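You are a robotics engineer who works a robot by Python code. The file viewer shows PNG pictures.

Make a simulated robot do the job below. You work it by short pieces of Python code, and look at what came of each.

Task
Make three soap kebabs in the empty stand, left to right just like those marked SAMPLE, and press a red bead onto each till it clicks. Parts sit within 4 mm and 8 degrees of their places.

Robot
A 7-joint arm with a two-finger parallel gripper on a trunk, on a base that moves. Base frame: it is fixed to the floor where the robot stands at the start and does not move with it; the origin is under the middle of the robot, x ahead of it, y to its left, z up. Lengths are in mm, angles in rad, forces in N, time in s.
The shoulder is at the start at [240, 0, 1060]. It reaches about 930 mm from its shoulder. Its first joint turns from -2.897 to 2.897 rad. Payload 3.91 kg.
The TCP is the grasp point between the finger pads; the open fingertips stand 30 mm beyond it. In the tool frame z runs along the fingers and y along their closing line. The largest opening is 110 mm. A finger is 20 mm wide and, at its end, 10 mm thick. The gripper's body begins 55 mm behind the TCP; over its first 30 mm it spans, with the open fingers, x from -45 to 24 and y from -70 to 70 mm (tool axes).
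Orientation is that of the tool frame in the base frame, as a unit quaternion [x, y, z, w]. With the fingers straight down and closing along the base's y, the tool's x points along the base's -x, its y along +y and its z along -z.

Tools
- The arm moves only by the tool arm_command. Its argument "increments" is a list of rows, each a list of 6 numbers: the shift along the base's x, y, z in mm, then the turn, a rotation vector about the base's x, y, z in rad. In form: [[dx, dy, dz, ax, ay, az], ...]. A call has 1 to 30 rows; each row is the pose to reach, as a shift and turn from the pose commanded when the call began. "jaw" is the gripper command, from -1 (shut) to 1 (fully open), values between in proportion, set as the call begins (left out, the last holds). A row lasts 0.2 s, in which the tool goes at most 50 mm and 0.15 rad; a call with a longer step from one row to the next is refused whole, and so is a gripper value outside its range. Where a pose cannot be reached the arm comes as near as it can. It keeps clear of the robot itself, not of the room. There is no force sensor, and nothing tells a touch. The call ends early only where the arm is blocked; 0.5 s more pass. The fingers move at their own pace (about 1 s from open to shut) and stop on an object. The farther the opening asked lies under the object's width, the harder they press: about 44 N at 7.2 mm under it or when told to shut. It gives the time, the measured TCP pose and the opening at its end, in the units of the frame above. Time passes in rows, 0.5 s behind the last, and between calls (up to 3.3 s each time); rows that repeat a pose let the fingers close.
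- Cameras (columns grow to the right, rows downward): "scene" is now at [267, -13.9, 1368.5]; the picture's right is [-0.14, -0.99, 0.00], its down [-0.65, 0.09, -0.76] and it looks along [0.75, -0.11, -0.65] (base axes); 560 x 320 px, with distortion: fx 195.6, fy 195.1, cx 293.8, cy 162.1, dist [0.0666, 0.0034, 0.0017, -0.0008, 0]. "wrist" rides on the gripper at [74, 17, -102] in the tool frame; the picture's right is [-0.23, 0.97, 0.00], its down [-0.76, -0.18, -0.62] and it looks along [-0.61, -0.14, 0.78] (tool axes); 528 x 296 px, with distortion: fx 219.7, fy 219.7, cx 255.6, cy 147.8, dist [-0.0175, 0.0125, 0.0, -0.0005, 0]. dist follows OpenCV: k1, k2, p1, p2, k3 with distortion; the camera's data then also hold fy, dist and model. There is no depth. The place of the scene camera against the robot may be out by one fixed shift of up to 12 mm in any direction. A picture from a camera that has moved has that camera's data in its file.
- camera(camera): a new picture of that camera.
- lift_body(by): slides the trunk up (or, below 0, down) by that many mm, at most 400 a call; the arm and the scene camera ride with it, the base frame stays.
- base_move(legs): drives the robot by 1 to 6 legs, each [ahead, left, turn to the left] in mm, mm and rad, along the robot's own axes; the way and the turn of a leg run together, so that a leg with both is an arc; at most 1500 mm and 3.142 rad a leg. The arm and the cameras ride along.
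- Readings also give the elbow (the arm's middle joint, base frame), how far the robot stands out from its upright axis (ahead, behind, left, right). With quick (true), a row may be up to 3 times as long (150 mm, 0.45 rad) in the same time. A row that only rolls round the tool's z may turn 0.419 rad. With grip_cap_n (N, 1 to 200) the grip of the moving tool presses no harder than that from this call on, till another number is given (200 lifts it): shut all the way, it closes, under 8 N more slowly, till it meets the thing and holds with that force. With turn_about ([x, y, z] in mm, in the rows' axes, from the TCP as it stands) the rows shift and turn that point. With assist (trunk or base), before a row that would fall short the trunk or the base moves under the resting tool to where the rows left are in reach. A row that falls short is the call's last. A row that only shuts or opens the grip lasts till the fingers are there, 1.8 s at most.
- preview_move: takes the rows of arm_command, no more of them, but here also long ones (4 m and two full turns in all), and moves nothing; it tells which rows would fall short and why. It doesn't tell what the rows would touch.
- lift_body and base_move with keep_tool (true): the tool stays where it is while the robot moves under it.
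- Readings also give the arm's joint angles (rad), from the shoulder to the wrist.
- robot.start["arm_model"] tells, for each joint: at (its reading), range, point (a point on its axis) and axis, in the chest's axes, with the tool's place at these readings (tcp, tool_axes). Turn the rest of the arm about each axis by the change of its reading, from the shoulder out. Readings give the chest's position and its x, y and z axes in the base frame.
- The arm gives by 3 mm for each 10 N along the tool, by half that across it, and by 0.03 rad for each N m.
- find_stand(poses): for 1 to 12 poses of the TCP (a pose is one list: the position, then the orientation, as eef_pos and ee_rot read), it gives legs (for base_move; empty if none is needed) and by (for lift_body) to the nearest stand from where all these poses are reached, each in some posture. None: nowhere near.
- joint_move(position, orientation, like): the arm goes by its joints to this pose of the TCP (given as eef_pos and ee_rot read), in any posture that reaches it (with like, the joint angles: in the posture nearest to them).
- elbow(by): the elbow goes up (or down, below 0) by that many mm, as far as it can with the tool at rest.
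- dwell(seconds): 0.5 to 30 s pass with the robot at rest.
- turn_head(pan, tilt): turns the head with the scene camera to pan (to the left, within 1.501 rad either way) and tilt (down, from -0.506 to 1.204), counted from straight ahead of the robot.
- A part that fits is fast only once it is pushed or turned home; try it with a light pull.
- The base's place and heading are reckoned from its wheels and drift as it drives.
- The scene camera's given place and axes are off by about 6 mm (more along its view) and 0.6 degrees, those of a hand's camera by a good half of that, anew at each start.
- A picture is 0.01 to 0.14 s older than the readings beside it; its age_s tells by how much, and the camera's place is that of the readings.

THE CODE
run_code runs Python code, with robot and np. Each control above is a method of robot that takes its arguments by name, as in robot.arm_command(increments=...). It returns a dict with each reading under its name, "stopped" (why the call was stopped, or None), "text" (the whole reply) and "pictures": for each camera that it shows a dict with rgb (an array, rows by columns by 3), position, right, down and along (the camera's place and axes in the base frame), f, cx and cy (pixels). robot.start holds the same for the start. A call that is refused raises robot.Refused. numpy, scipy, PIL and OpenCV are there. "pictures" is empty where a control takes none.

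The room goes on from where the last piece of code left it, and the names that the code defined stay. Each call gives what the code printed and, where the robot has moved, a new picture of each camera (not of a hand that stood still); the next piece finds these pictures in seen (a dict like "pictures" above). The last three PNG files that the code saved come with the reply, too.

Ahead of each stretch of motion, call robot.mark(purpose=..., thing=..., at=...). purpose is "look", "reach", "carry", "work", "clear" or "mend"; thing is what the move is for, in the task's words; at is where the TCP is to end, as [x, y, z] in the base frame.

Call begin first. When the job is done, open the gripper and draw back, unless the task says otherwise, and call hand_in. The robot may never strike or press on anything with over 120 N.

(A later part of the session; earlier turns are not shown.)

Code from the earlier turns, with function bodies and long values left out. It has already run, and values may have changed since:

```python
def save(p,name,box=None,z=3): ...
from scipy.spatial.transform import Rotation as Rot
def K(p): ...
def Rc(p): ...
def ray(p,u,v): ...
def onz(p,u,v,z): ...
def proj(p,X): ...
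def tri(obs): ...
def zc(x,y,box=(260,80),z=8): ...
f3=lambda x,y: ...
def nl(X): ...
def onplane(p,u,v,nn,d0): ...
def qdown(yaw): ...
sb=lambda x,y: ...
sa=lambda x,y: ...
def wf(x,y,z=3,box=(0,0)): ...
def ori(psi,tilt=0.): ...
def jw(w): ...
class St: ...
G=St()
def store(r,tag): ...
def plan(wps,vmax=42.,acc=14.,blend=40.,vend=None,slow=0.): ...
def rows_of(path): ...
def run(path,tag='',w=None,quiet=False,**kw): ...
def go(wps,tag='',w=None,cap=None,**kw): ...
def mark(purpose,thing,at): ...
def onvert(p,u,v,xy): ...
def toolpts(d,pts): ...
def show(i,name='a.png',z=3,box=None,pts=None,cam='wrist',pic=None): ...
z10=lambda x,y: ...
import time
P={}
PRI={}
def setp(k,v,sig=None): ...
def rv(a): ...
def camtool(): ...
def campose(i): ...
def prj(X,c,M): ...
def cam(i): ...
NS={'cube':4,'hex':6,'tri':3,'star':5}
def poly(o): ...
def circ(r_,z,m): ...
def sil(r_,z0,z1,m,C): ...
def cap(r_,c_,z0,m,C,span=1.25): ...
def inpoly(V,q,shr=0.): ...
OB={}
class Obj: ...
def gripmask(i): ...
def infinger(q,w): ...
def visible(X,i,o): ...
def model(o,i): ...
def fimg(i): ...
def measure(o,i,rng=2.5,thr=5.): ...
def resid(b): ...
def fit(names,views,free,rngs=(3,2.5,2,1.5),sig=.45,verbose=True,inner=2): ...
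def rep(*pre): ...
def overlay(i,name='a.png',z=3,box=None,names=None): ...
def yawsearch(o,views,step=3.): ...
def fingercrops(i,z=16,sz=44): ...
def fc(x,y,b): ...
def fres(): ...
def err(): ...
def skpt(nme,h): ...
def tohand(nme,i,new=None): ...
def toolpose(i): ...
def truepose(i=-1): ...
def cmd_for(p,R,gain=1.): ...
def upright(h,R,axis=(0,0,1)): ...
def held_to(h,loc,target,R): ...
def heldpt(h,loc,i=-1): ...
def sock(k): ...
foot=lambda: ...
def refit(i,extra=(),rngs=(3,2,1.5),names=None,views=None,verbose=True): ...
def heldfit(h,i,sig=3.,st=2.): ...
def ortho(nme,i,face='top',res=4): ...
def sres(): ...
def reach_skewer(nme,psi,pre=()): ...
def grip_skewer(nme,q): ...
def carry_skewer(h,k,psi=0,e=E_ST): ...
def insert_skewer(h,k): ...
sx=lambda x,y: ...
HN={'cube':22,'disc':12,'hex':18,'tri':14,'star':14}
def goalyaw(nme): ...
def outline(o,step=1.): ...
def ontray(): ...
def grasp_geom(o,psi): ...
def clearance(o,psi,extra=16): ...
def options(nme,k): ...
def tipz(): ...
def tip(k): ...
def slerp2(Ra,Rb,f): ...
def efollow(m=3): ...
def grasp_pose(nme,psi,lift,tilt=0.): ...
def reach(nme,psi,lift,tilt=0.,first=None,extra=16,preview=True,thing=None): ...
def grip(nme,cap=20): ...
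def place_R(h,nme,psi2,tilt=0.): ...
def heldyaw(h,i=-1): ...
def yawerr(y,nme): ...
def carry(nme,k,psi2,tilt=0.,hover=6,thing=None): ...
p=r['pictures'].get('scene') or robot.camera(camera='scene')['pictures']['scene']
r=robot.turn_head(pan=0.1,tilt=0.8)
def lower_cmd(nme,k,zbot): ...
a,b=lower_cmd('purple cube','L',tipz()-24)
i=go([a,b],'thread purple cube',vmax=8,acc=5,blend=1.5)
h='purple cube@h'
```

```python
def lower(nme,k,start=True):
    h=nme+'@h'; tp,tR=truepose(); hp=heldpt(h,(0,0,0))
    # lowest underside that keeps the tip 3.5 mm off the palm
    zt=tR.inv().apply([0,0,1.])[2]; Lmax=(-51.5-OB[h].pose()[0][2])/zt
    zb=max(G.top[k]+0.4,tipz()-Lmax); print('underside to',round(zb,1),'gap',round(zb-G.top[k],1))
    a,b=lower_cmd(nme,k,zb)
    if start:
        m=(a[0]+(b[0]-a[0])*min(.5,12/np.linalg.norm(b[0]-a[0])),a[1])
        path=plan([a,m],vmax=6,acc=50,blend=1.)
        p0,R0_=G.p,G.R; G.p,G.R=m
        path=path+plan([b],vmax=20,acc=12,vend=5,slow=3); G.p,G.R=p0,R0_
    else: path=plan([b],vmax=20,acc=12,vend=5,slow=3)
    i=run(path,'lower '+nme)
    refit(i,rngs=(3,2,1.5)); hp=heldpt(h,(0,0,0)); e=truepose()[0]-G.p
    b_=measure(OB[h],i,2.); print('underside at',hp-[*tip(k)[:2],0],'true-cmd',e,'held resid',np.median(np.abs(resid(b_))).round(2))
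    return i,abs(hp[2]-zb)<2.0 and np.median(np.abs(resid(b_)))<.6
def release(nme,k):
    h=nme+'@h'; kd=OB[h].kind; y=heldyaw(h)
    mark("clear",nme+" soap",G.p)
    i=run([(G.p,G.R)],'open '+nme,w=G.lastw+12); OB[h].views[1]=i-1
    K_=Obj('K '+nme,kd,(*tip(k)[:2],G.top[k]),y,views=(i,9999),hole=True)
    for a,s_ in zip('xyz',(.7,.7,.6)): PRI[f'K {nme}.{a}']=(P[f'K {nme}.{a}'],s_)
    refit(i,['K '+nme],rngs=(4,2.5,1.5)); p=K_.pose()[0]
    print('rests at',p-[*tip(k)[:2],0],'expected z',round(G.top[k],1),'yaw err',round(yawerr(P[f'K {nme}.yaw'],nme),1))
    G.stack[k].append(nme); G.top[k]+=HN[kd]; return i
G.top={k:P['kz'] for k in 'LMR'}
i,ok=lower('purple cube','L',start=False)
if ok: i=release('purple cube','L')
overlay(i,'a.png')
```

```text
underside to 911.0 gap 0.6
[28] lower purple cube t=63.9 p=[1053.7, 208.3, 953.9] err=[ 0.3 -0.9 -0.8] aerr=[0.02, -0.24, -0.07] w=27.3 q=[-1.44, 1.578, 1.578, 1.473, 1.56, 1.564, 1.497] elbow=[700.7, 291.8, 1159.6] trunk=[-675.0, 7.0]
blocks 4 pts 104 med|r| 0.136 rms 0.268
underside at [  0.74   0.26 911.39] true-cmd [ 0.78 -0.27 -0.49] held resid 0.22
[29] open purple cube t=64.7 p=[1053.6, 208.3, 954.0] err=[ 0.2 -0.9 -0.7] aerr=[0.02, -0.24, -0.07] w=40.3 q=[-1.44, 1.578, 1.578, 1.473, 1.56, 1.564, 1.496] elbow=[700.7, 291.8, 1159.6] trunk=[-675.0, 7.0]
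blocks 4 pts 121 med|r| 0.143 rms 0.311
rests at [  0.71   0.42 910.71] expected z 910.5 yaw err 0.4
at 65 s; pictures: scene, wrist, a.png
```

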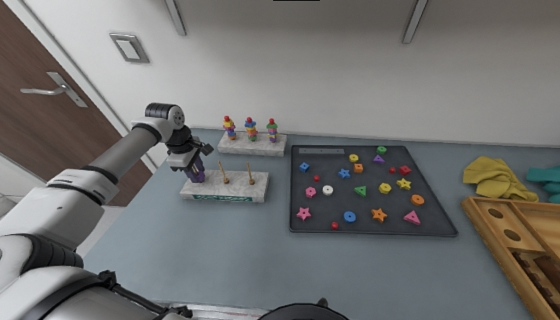

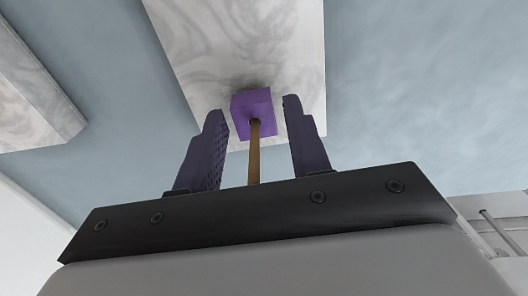

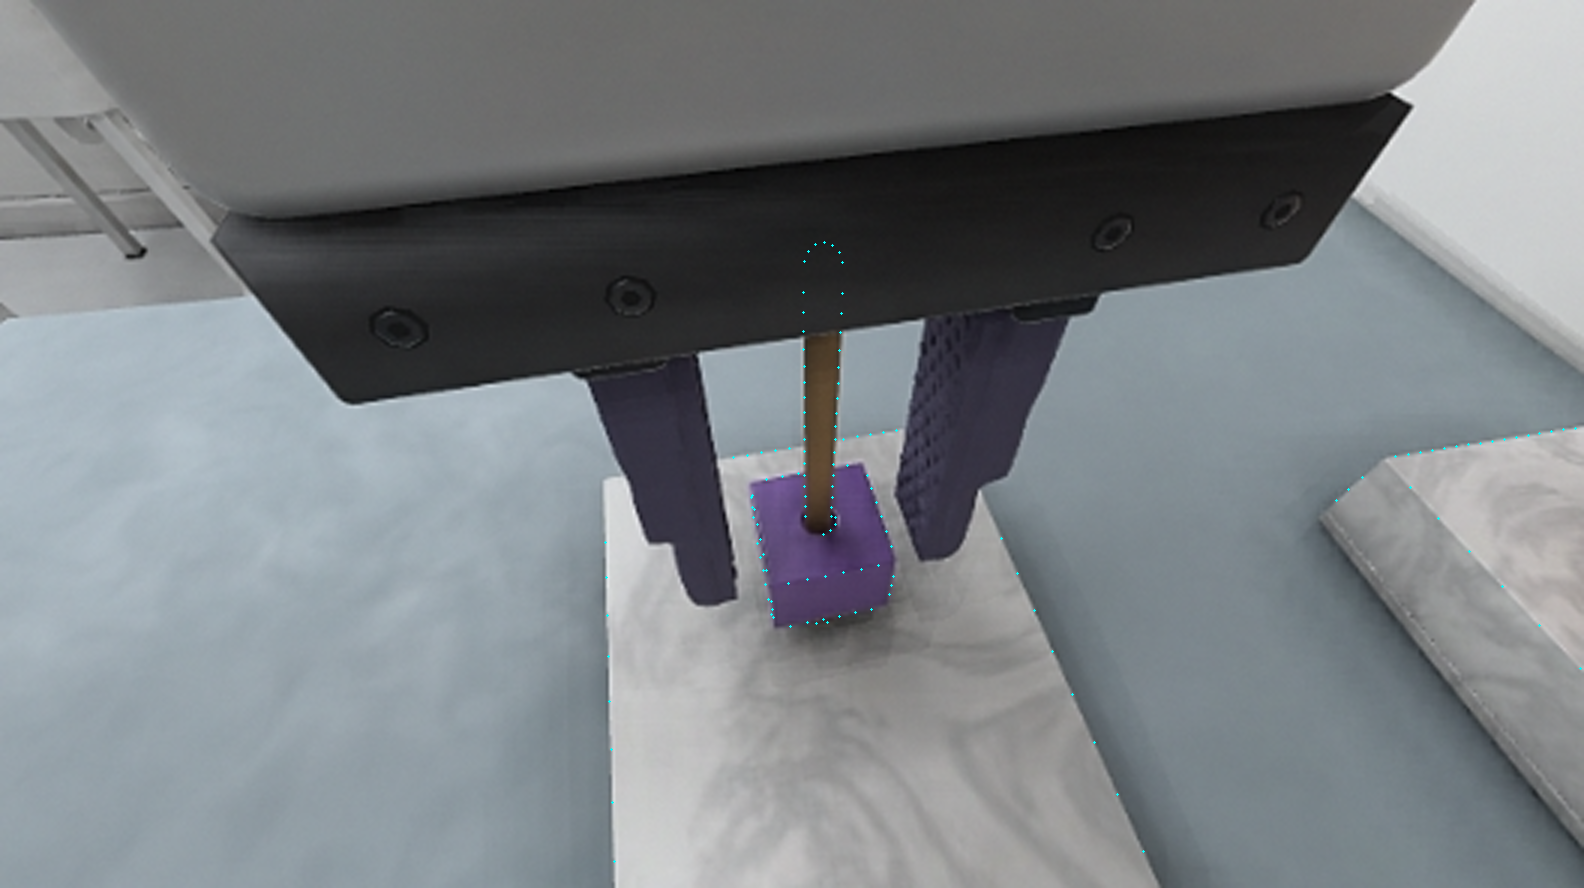

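```python
i=reach('yellow star',-0.8,3.8)
overlay(i,'a.png')
```

```text
[30] at yellow star t=70.0 p=[919.5, -509.7, 900.2] err=[ 0.3 -0.5  0. ] aerr=[0.12, 0.11, 0.23] w=58.3 q=[-0.014, 1.534, 1.67, 1.218, 1.569, 1.466, 1.656] elbow=[859.7, -154.2, 1142.2] trunk=[-675.0, 7.0]
blocks 9 pts 260 med|r| 0.216 rms 0.413
grasp off by [ 0.53  0.11 -1.26] yaw 53.0 true-cmd [ 0.44 -1.3  -0.15]
at 70 s; pictures: scene, wrist, a.png
```

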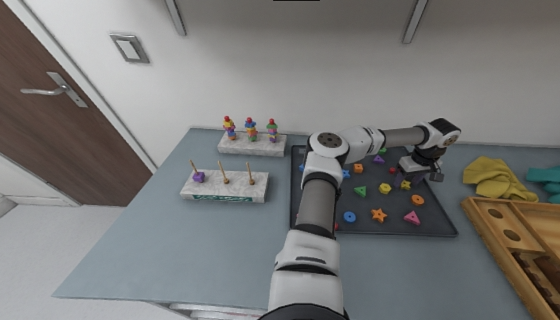

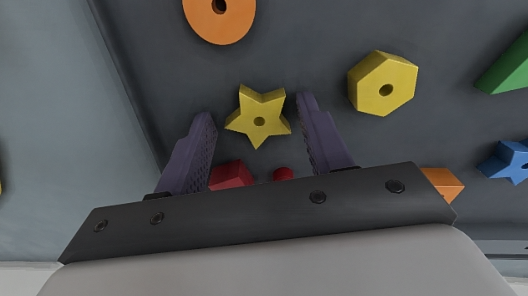

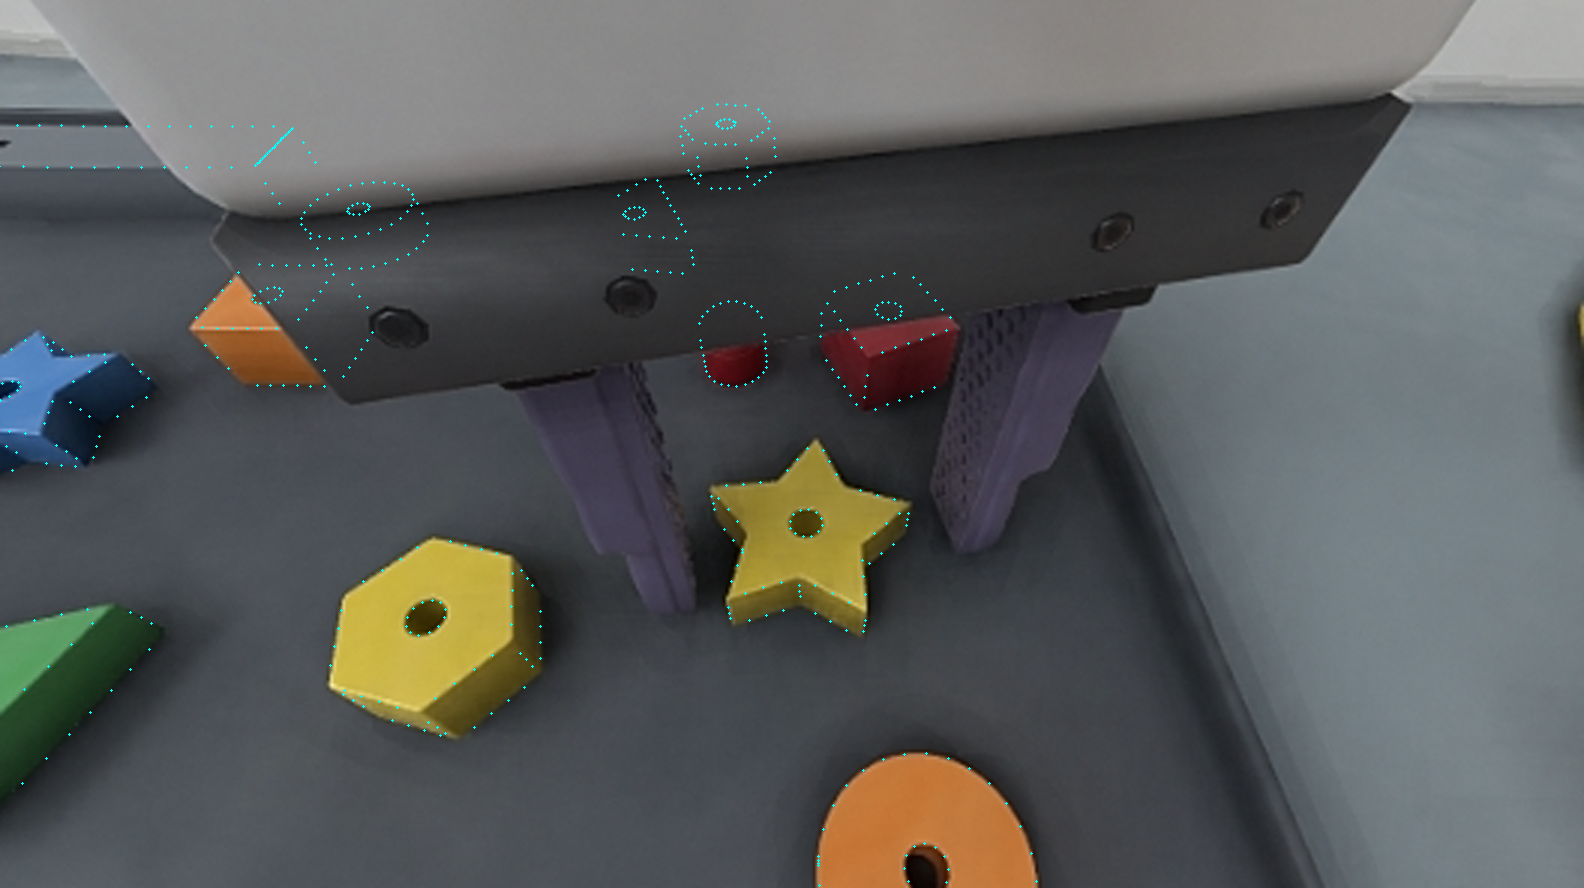

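```python
i=grip('yellow star')
overlay(i,'b.png',z=8,box=(200,120,340,230))
i=carry('yellow star','L',28)
overlay(i,'a.png')
```

```text
[31] grip yellow star t=71.2 p=[920.8, -510.4, 898.0] err=[ 1.1 -1.3 -0.9] aerr=[0.12, 0.23, 0.23] w=43.2 q=[-0.012, 1.531, 1.672, 1.211, 1.571, 1.464, 1.66] elbow=[860.5, -157.0, 1141.7] trunk=[-675.0, 7.0]
blocks 9 pts 242 med|r| 0.226 rms 0.415
moved [-0.26  0.14  0.  ] 0.8
held [ 0.5   3.83 32.61]
heading 27.8
[32] hover yellow star t=75.7 p=[1058.6, 207.8, 1043.9] err=[ 3.3  0.5 -0.7] aerr=[-0.11, 0.32, -0.03] w=42.0 q=[-1.417, 1.67, 1.457, 1.429, 1.482, 1.703, 2.344] elbow=[706.4, 284.5, 1199.6] trunk=[-675.0, 7.0]
blocks 17 pts 517 med|r| 0.17 rms 0.381
slip [-0.22 -0.07  0.13] hole - tip [0.9  1.04 5.14] axis [0.34 0.17] yaw err -0.1 true-cmd [ 1.28 -0.05 -1.39]
at 76 s; pictures: scene, wrist, b.png, a.png
```

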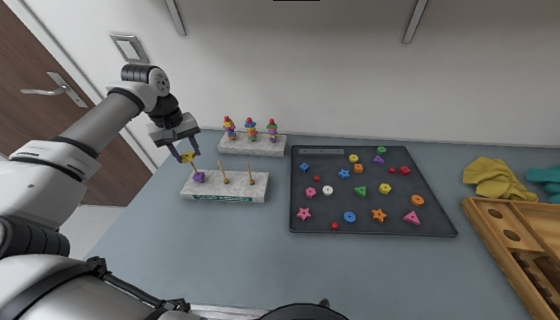

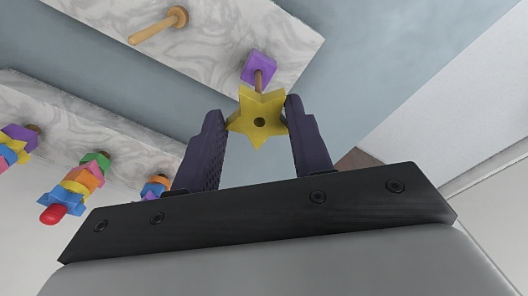

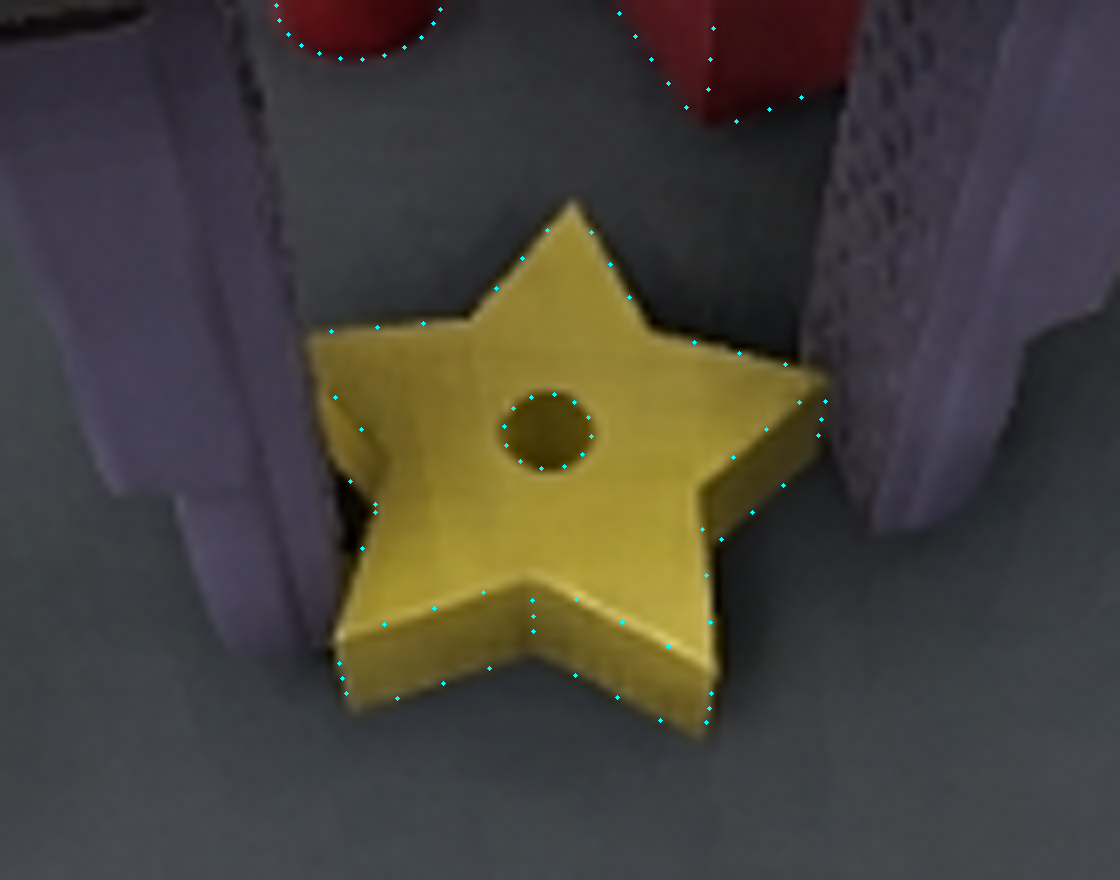

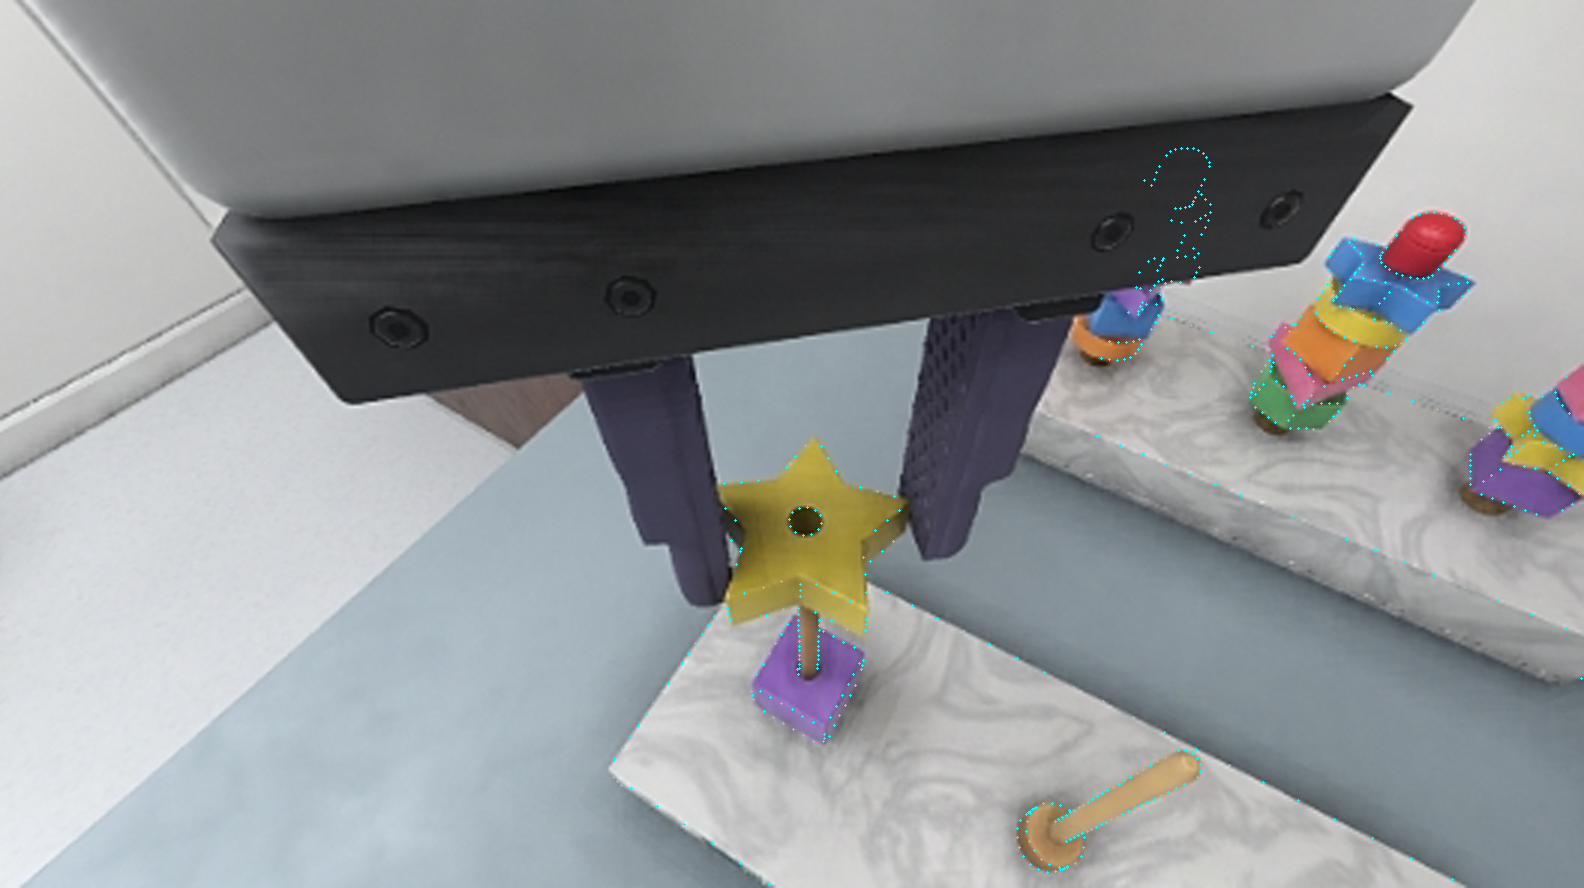

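```python
i,ok=lower('yellow star','L')
if ok: i=release('yellow star','L')
overlay(i,'a.png')
```

```text
underside to 932.9 gap 0.4
[33] lower yellow star t=77.8 p=[1055.4, 204.7, 965.8] err=[ 1.1 -1.5 -1.2] aerr=[0.02, -0.1, -0.21] w=42.0 q=[-1.436, 1.574, 1.548, 1.48, 1.573, 1.593, 2.323] elbow=[705.1, 290.0, 1161.1] trunk=[-675.0, 7.0]
blocks 12 pts 343 med|r| 0.223 rms 0.439
underside at [ -0.12  -0.69 933.04] true-cmd [ 0.89 -0.87 -1.2 ] held resid 0.25
[34] open yellow star t=78.6 p=[1055.4, 204.7, 965.8] err=[ 1.1 -1.5 -1.2] aerr=[0.02, -0.1, -0.21] w=55.0 q=[-1.436, 1.574, 1.548, 1.48, 1.573, 1.593, 2.323] elbow=[705.1, 290.0, 1161.1] trunk=[-675.0, 7.0]
blocks 12 pts 351 med|r| 0.162 rms 0.363
rests at [  0.39  -0.38 932.46] expected z 932.5 yaw err -0.1
at 79 s; pictures: scene, wrist, a.png
```

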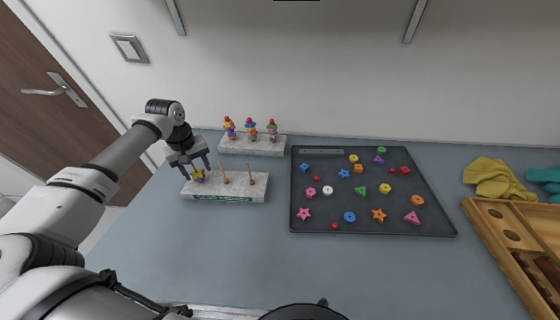

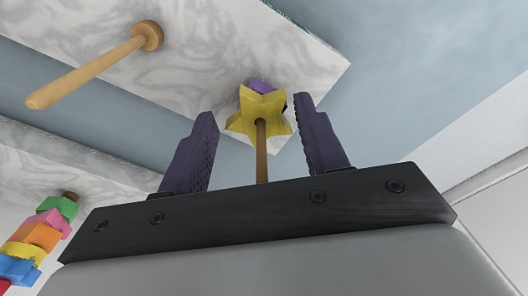

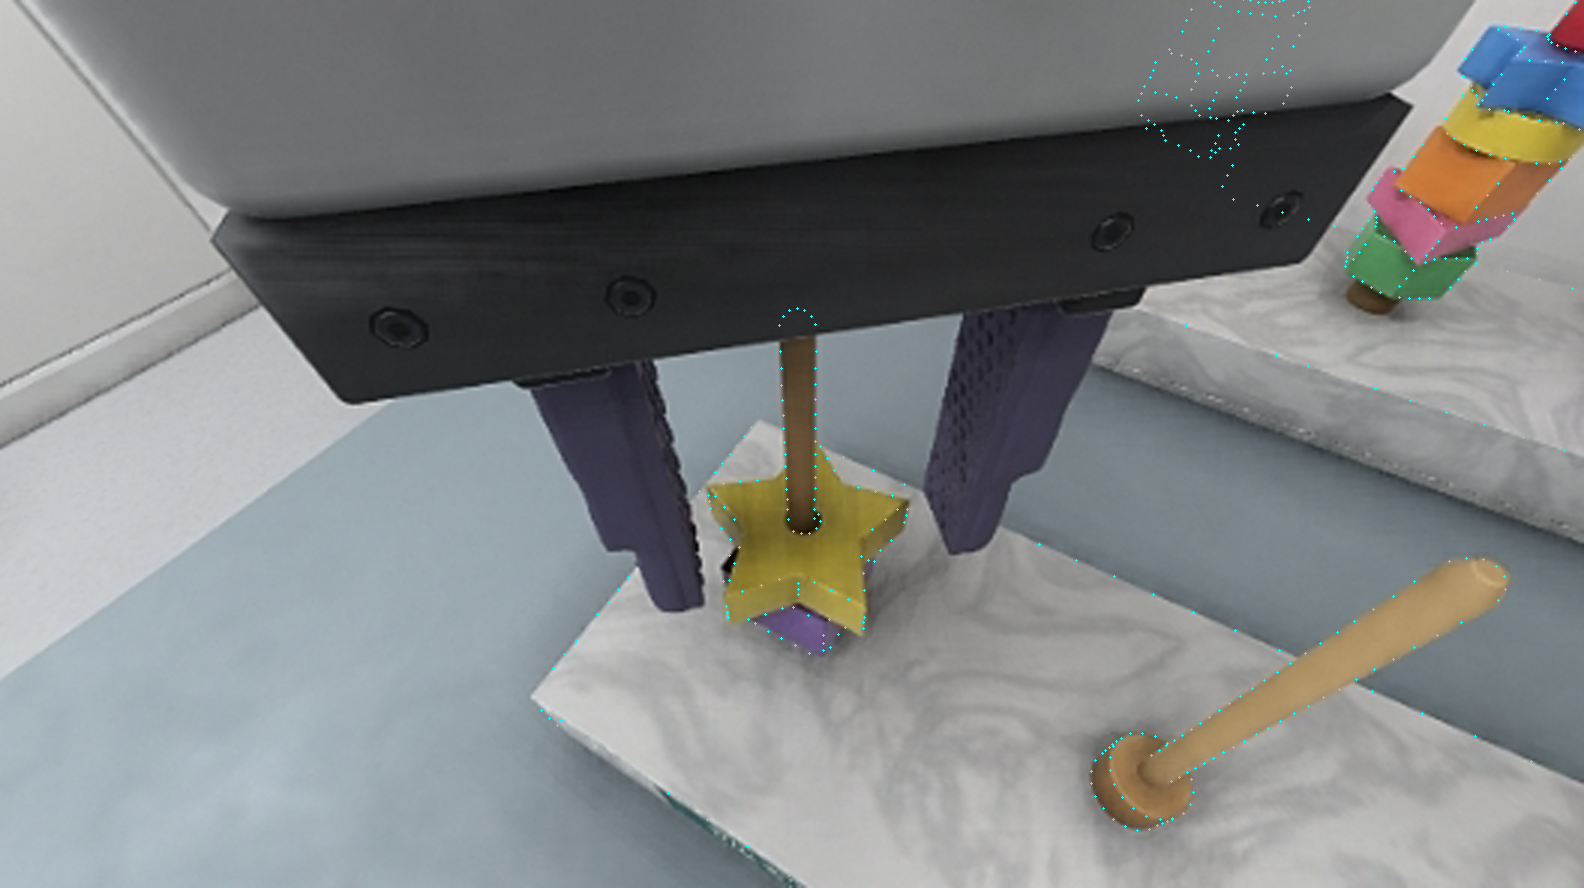

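```python
t0=time.time()
KEY=[0,1,2,5,6,13,16,19,21,24,26,30,32,34]
fit(list(OB),KEY,lambda k:True,rngs=(2,1.5))
rep('he.','tray','kz','kL','kM','kR','star.','hole','sk.','samp','st.','K '); print(time.time()-t0)
G.top={k:P['kz']+sum(HN[n_.split()[1]] for n_ in G.stack[k]) for k in 'LMR'}
i=reach('blue disc',15,3.5)
overlay(i,'a.png')
```

```text
blocks 221 pts 7721 med|r| 0.146 rms 0.327
tray.z=865.08±0.34; hole.r=3.66±0.03; he.x=76.66±0.23; he.y=19.97±0.18; he.z=-104.73±0.34; he.a=-0.38±0.06; he.b=-0.22±0.04; he.c=-0.39±0.04; he.f=219.70±0.19; he.cx=255.26±0.15; he.cy=147.60±0.21; he.gap=1.16±0.14; he.fw=9.86±0.11; he.fz=30.02±0.30; star.R=24.59±0.06; star.r=13.24±0.07; star.h=13.84±0.07; sk.r=2.92±0.02; sk.L=95.02±0.23; sk.tip=4.64±0.65; sk.cr=8.85±0.03; sk.ch=12.54±0.12; sk.low=29.14±0.75; sk.ltip=5.16±2.10; samp.z=911.96±0.35; st.z=897.28±0.39; kL.x=1053.70±0.29; kL.y=209.20±0.23; kz=910.48±0.34; kL.ta=0.04±0.13; kL.tb=-0.05±0.19; kM.x=1031.01±0.24; kM.y=122.54±0.19; kM.ta=-0.03±0.08; kM.tb=0.10±0.10; K purple cube.x=1054.55±0.32; K purple cube.y=209.58±0.25; K purple cube.z=910.71±0.53; K purple cube.yaw=120.38±0.80; K yellow star.x=1053.85±0.33; K yellow star.y=208.73±0.23; K yellow star.z=932.53±0.45; K yellow star.yaw=82.06±0.30
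25.538623809814453
[35] at blue disc t=82.6 p=[830.5, -261.8, 896.9] err=[-0.  -1.6 -2.5] aerr=[-0.03, 0.23, -0.05] w=51.9 q=[-0.724, 1.562, 1.737, 2.187, 1.674, 1.442, 1.121] elbow=[864.4, 93.6, 1151.2] trunk=[-675.0, 7.0]
blocks 9 pts 322 med|r| 0.186 rms 0.357
grasp off by [ 0.73 -0.73  1.38] yaw 0.0 true-cmd [-0.03 -0.7  -2.17]
at 83 s; pictures: scene, wrist, a.png
```

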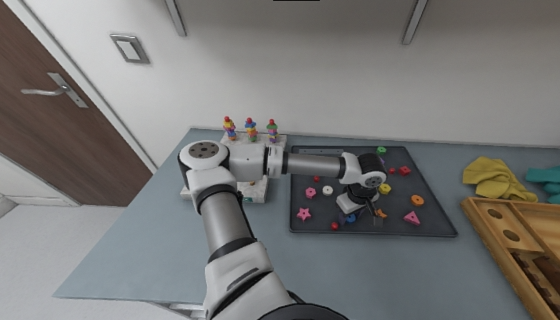

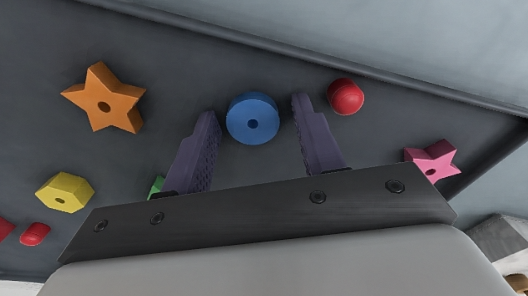

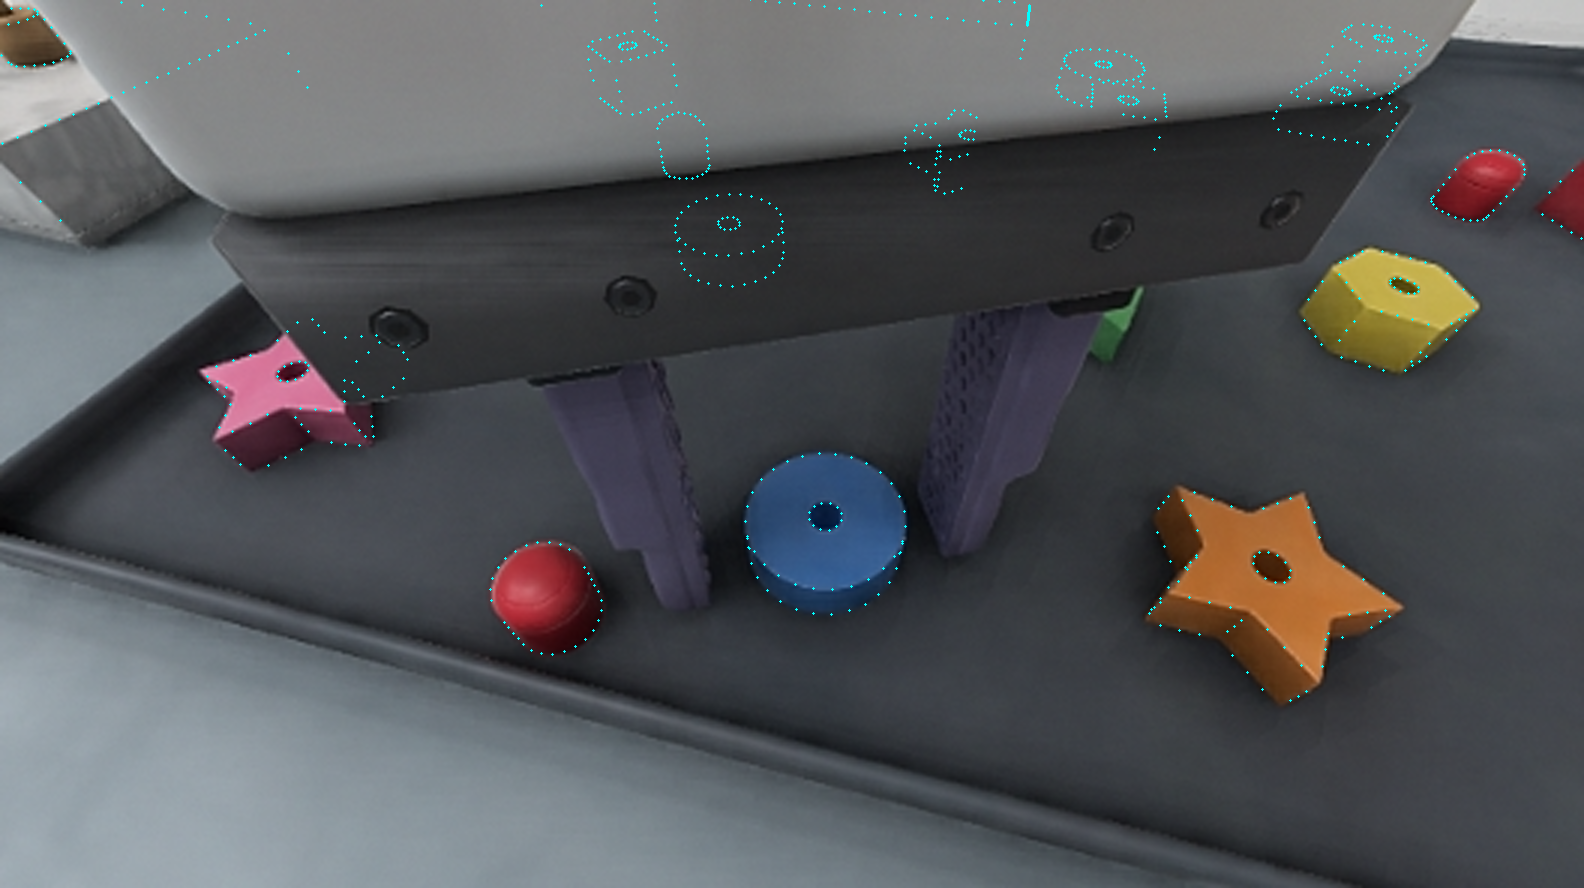

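```python
def finish(nme,k,psi2,tilt=0.):
    i=grip(nme)
    wd={'cube':28,'disc':36,'hex':33,'tri':39,'star':43}[nme.split()[1]]
    if abs(G.lastw-wd)>3: print('odd width'); overlay(i,'a.png'); return False
    i=carry(nme,k,psi2,tilt)
    if i is None: return False
    overlay(i,'a.png',z=2)
    d=heldpt(nme+'@h',(0,0,0))-tip(k); b_=measure(OB[nme+'@h'],i,2.)
    if np.hypot(*d[:2])>3 or d[2]<2.5 or np.median(np.abs(resid(b_)))>.45: print('check hover'); return False
    i,ok=lower(nme,k)
    if ok: i=release(nme,k)
    overlay(i,'b.png',z=2); return ok
finish('blue disc','L',25)
```

```text
[36] grip blue disc t=83.8 p=[831.7, -260.8, 899.2] err=[ 0.4  0.1 -1.6] aerr=[-0.03, 0.23, -0.05] w=35.9 q=[-0.724, 1.564, 1.731, 2.185, 1.669, 1.443, 1.122] elbow=[864.8, 94.9, 1153.9] trunk=[-675.0, 7.0]
blocks 10 pts 340 med|r| 0.188 rms 0.361
moved [-0.24  0.83  0.  ] 0.0
held [ 0.43  0.15 34.29]
[37] hover blue disc t=87.6 p=[1053.7, 209.1, 1045.9] err=[ 0.4 -0.7 -0.9] aerr=[0.16, 0.16, -0.18] w=34.5 q=[-1.429, 1.663, 1.447, 1.443, 1.497, 1.71, 2.393] elbow=[703.1, 288.3, 1197.1] trunk=[-675.0, 7.0]
blocks 18 pts 511 med|r| 0.137 rms 0.337
slip [-0.16  0.16  0.05] hole - tip [-0.25  1.25  5.53] axis [ 0.26 -0.28] yaw err 0.0 true-cmd [ 0.63  0.3  -1.45]
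underside to 946.9 gap 0.4
[38] lower blue disc t=89.5 p=[1054.4, 208.4, 981.8] err=[ 1.  -0.3 -0.9] aerr=[-0.27, -0.09, -0.18] w=34.5 q=[-1.442, 1.58, 1.517, 1.47, 1.562, 1.62, 2.388] elbow=[701.5, 290.8, 1167.5] trunk=[-675.0, 7.0]
blocks 14 pts 369 med|r| 0.176 rms 0.401
underside at [  1.24  -0.3  946.89] true-cmd [ 1.7   0.19 -1.44] held resid 0.08
[39] open blue disc t=90.3 p=[1054.3, 208.4, 981.9] err=[ 0.9 -0.3 -0.8] aerr=[-0.27, -0.09, -0.18] w=47.8 q=[-1.442, 1.58, 1.517, 1.471, 1.562, 1.62, 2.388] elbow=[701.5, 290.8, 1167.5] trunk=[-675.0, 7.0]
blocks 14 pts 393 med|r| 0.163 rms 0.395
rests at [  1.04  -0.3  946.73] expected z 946.5 yaw err 0.0
at 90 s; pictures: scene, wrist, a.png, b.png
```

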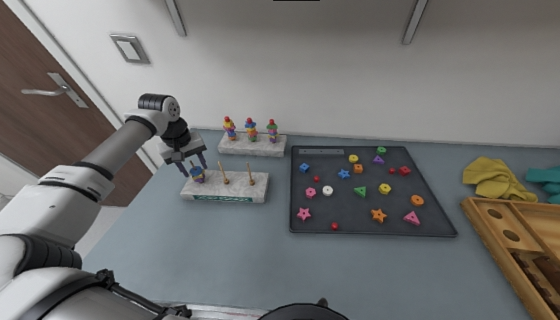

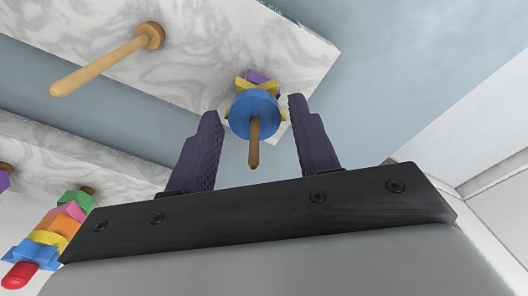

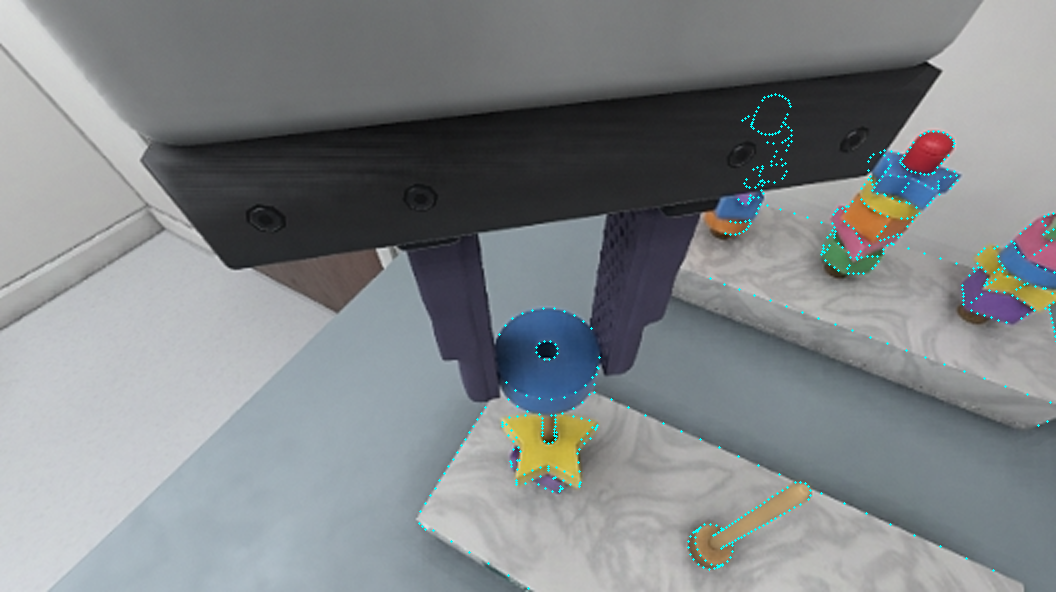

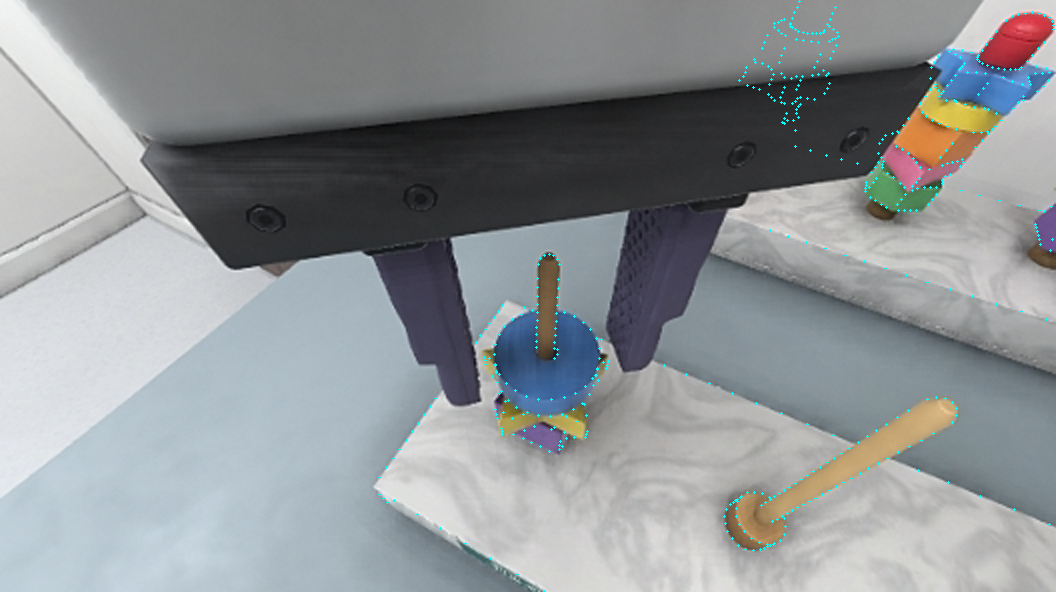

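```python
def piece(nme,k,psi1,psi2,lift,tilt=0.,extra=16):
    i=reach(nme,psi1,lift,tilt,extra=extra)
    if i is None: return False
    overlay(i,'c.png',z=2)
    if np.linalg.norm(G.corr)>4: print('check grasp'); return False
    return finish(nme,k,psi2,tilt)
print(options('pink hex','L'))
piece('pink hex','L',float(options('pink hex','L')[1][0]),61,5.5)
```

```text
[(np.float64(-17.4), np.float64(60.7), np.float64(8.4), np.float64(32.5)), (np.float64(42.6), np.float64(60.7), np.float64(16.1), np.float64(32.5))]
[40] at pink hex t=93.9 p=[946.7, -164.2, 901.4] err=[ 2.6 -2.7 -0.7] aerr=[-0.17, -0.19, -0.15] w=47.8 q=[-0.972, 1.545, 1.7, 1.998, 1.649, 1.461, 1.077] elbow=[824.8, 175.5, 1148.3] trunk=[-675.0, 7.0]
blocks 6 pts 231 med|r| 0.245 rms 0.532
grasp off by [-1.01  0.22 -1.1 ] yaw 50.1 true-cmd [ 1.88 -1.58 -0.38]
[41] grip pink hex t=95.0 p=[945.4, -162.5, 899.0] err=[ 2.3 -1.2 -2. ] aerr=[-0.17, -0.19, -0.15] w=32.8 q=[-0.976, 1.543, 1.705, 2.002, 1.655, 1.457, 1.077] elbow=[824.0, 175.9, 1147.3] trunk=[-675.0, 7.0]
blocks 6 pts 231 med|r| 0.181 rms 0.354
moved [-0.2   1.45  0.  ] -7.4
held [ 0.    0.58 34.66]
heading 60.5
[42] hover pink hex t=98.2 p=[1053.2, 208.6, 1044.3] err=[-0.1 -0.4 -3.1] aerr=[0.09, 0.01, -0.25] w=32.4 q=[-1.435, 1.682, 1.464, 1.447, 1.471, 1.689, 1.773] elbow=[701.8, 285.9, 1203.0] trunk=[-675.0, 7.0]
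blocks 14 pts 365 med|r| 0.159 rms 0.355
slip [-0.11 -0.11  0.12] hole - tip [-1.04  0.73  4.91] axis [0.05 0.19] yaw err -0.9 true-cmd [-0.38  0.49 -2.22]
underside to 958.9 gap 0.4
[43] lower pink hex t=99.9 p=[1056.5, 206.2, 995.1] err=[ 2.1 -2.  -0.8] aerr=[-0.17, 0.16, -0.03] w=32.4 q=[-1.435, 1.621, 1.524, 1.47, 1.525, 1.623, 1.745] elbow=[705.2, 292.3, 1179.6] trunk=[-675.0, 7.0]
blocks 11 pts 237 med|r| 0.175 rms 0.337
underside at [  1.05  -1.61 960.33] true-cmd [ 0.66 -1.   -0.76] held resid 0.28
[44] open pink hex t=100.7 p=[1056.4, 206.1, 995.3] err=[ 2.  -2.1 -0.6] aerr=[-0.17, 0.16, -0.03] w=44.5 q=[-1.435, 1.621, 1.524, 1.47, 1.525, 1.623, 1.745] elbow=[705.2, 292.3, 1179.6] trunk=[-675.0, 7.0]
blocks 12 pts 268 med|r| 0.202 rms 0.382
rests at [  0.4   -0.71 958.6 ] expected z 958.5 yaw err -1.0
at 101 s; pictures: scene, wrist, c.png, a.png, b.png
```

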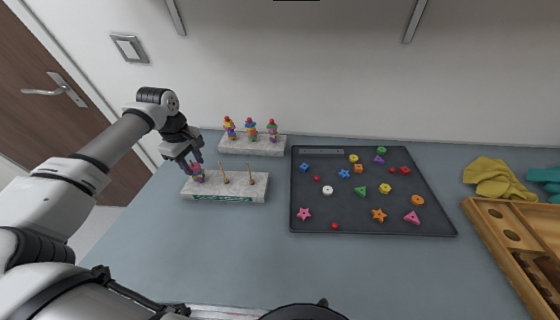

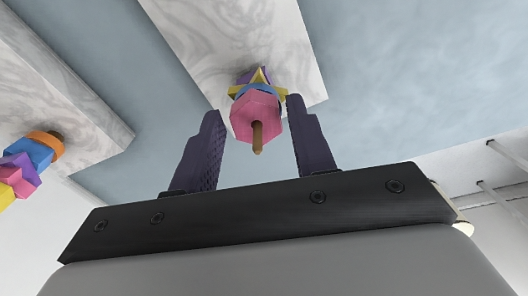

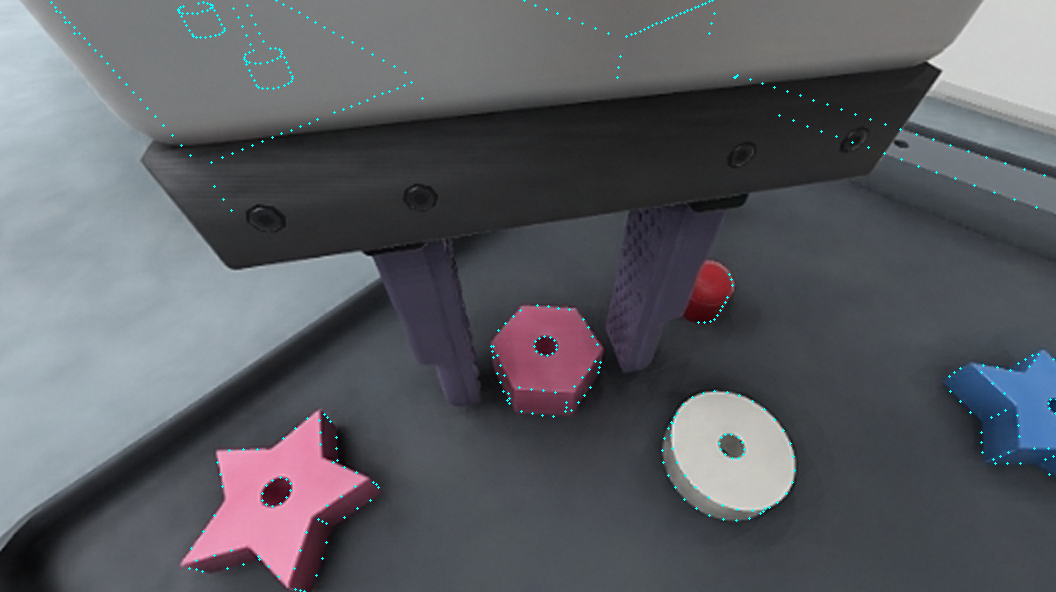

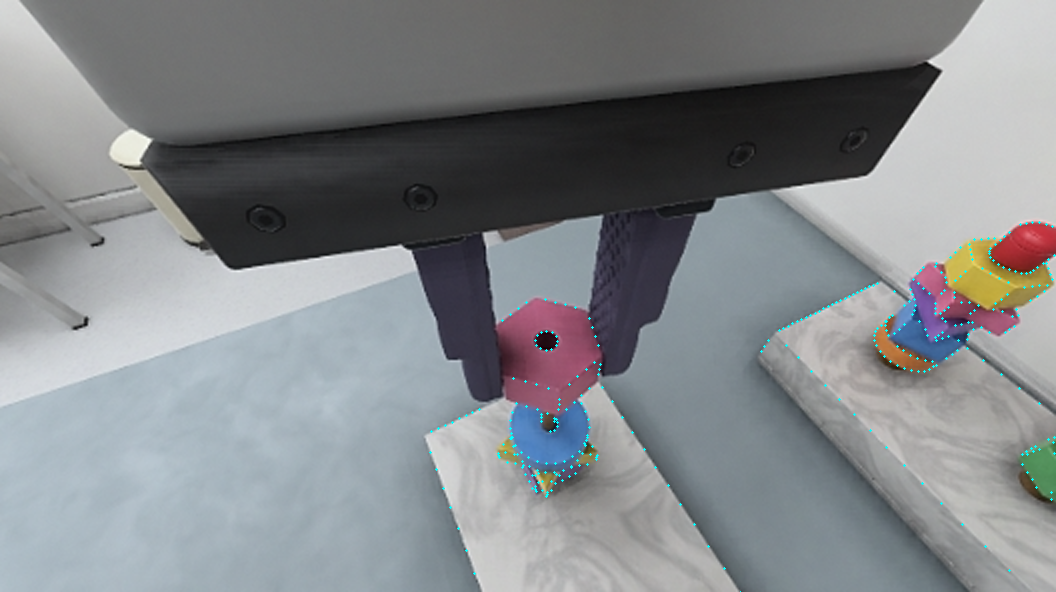

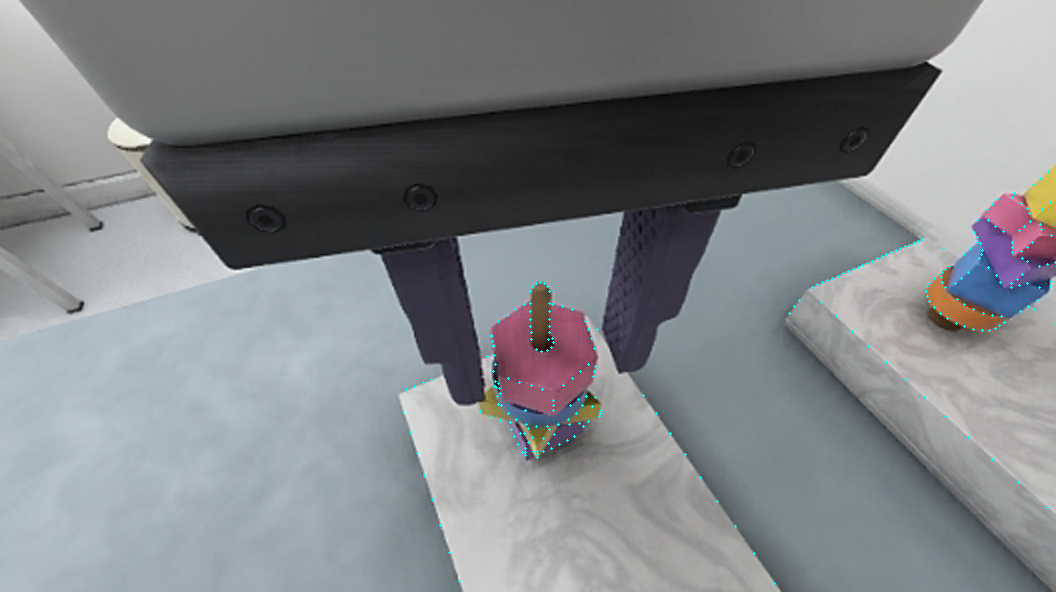

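```python
OB['pink hex'].views=[-5,-4]
rest=[o.name for o in ontray() if o.name!='rack']
before={k:(OB[k].pose()[0].copy(),P[k+'.yaw']) for k in rest}
fit(list(OB),[0,1,19,24,30,35,40],lambda k:k.startswith(tuple(r_+'.' for r_ in rest)+('v24.','v30.','v35.','v40.')),rngs=(3,2,1.5))
for k in rest:
    rr=[(b['i'],round(float(np.median(np.abs(resid(b)))),2)) for b in G.B if b['o'].name==k]
    print(k,OB[k].pose()[0][:2]-before[k][0][:2],round(P[k+'.yaw']-before[k][1],1),rr)
E_MEAN=np.array([.9,-.5,-1.])
_lc=lower_cmd
def lower_cmd(nme,k,zbot):
    a,b=_lc(nme,k,zbot); e=truepose()[0]-G.log[-1]['cp']; return a,(b[0]+.5*(e-E_MEAN),b[1])
print(options('green tri','L'))
overlay(0,'a.png',z=6,box=(200,110,320,210))
```

```text
blocks 93 pts 3501 med|r| 0.152 rms 0.34
blue cube [-0.   -0.03] 0.4 [(1, 0.1), (24, 0.15)]
orange cube [-0.    0.01] -0.0 [(0, 0.19), (1, 0.14), (24, 0.16), (30, 0.4)]
red cube [-0.02  0.01] 0.1 [(0, 0.08), (1, 0.13), (30, 0.18), (35, 0.11)]
blue star [-0.    0.02] 0.0 [(0, 0.14), (1, 0.12), (24, 0.25), (30, 0.17), (40, 0.18)]
orange star [ 0.08 -0.  ] 0.0 [(0, 0.18), (35, 0.19)]
pink star [-0.01 -0.02] -0.3 [(0, 0.16), (35, 0.15), (40, 0.2)]
yellow hex [-0.    0.01] 0.1 [(0, 0.18), (1, 0.22), (30, 0.15), (35, 0.18)]
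green tri [-0.  0.] -0.0 [(0, 0.18), (1, 0.12), (30, 0.48)]
pink tri [-0. -0.] 0.0 [(0, 0.08)]
yellow disc [0.01 0.  ] 0.0 [(1, 0.16), (19, 0.13), (24, 0.13)]
orange disc [-0.  0.] 0.0 [(0, 0.18), (1, 0.12), (30, 0.12)]
white disc [0.06 0.07] 0.0 [(1, 0.14), (40, 0.13)]
beadA [-0.05 -0.08] 0.0 [(1, 0.19), (24, 0.31), (40, 0.35)]
beadB [-0.01  0.05] 0.0 [(0, 0.11), (1, 0.12), (30, 0.08), (35, 0.26)]
beadC [-0.05 -0.23] 0.0 [(0, 0.18), (35, 0.15)]
green hex [ 0.   -0.01] -0.0 [(19, 0.11), (24, 0.16)]
purple tri [-0.  0.] 0.0 [(1, 0.42), (19, 0.15), (24, 0.15)]
[(np.float64(-27.9), np.float64(85.3), np.float64(35.1), np.float64(38.3)), (np.float64(32.1), np.float64(25.3), np.float64(27.7), np.float64(38.3)), (np.float64(92.1), np.float64(85.3), np.float64(32.9), np.float64(38.3))]
at 101 s; pictures: a.png
```

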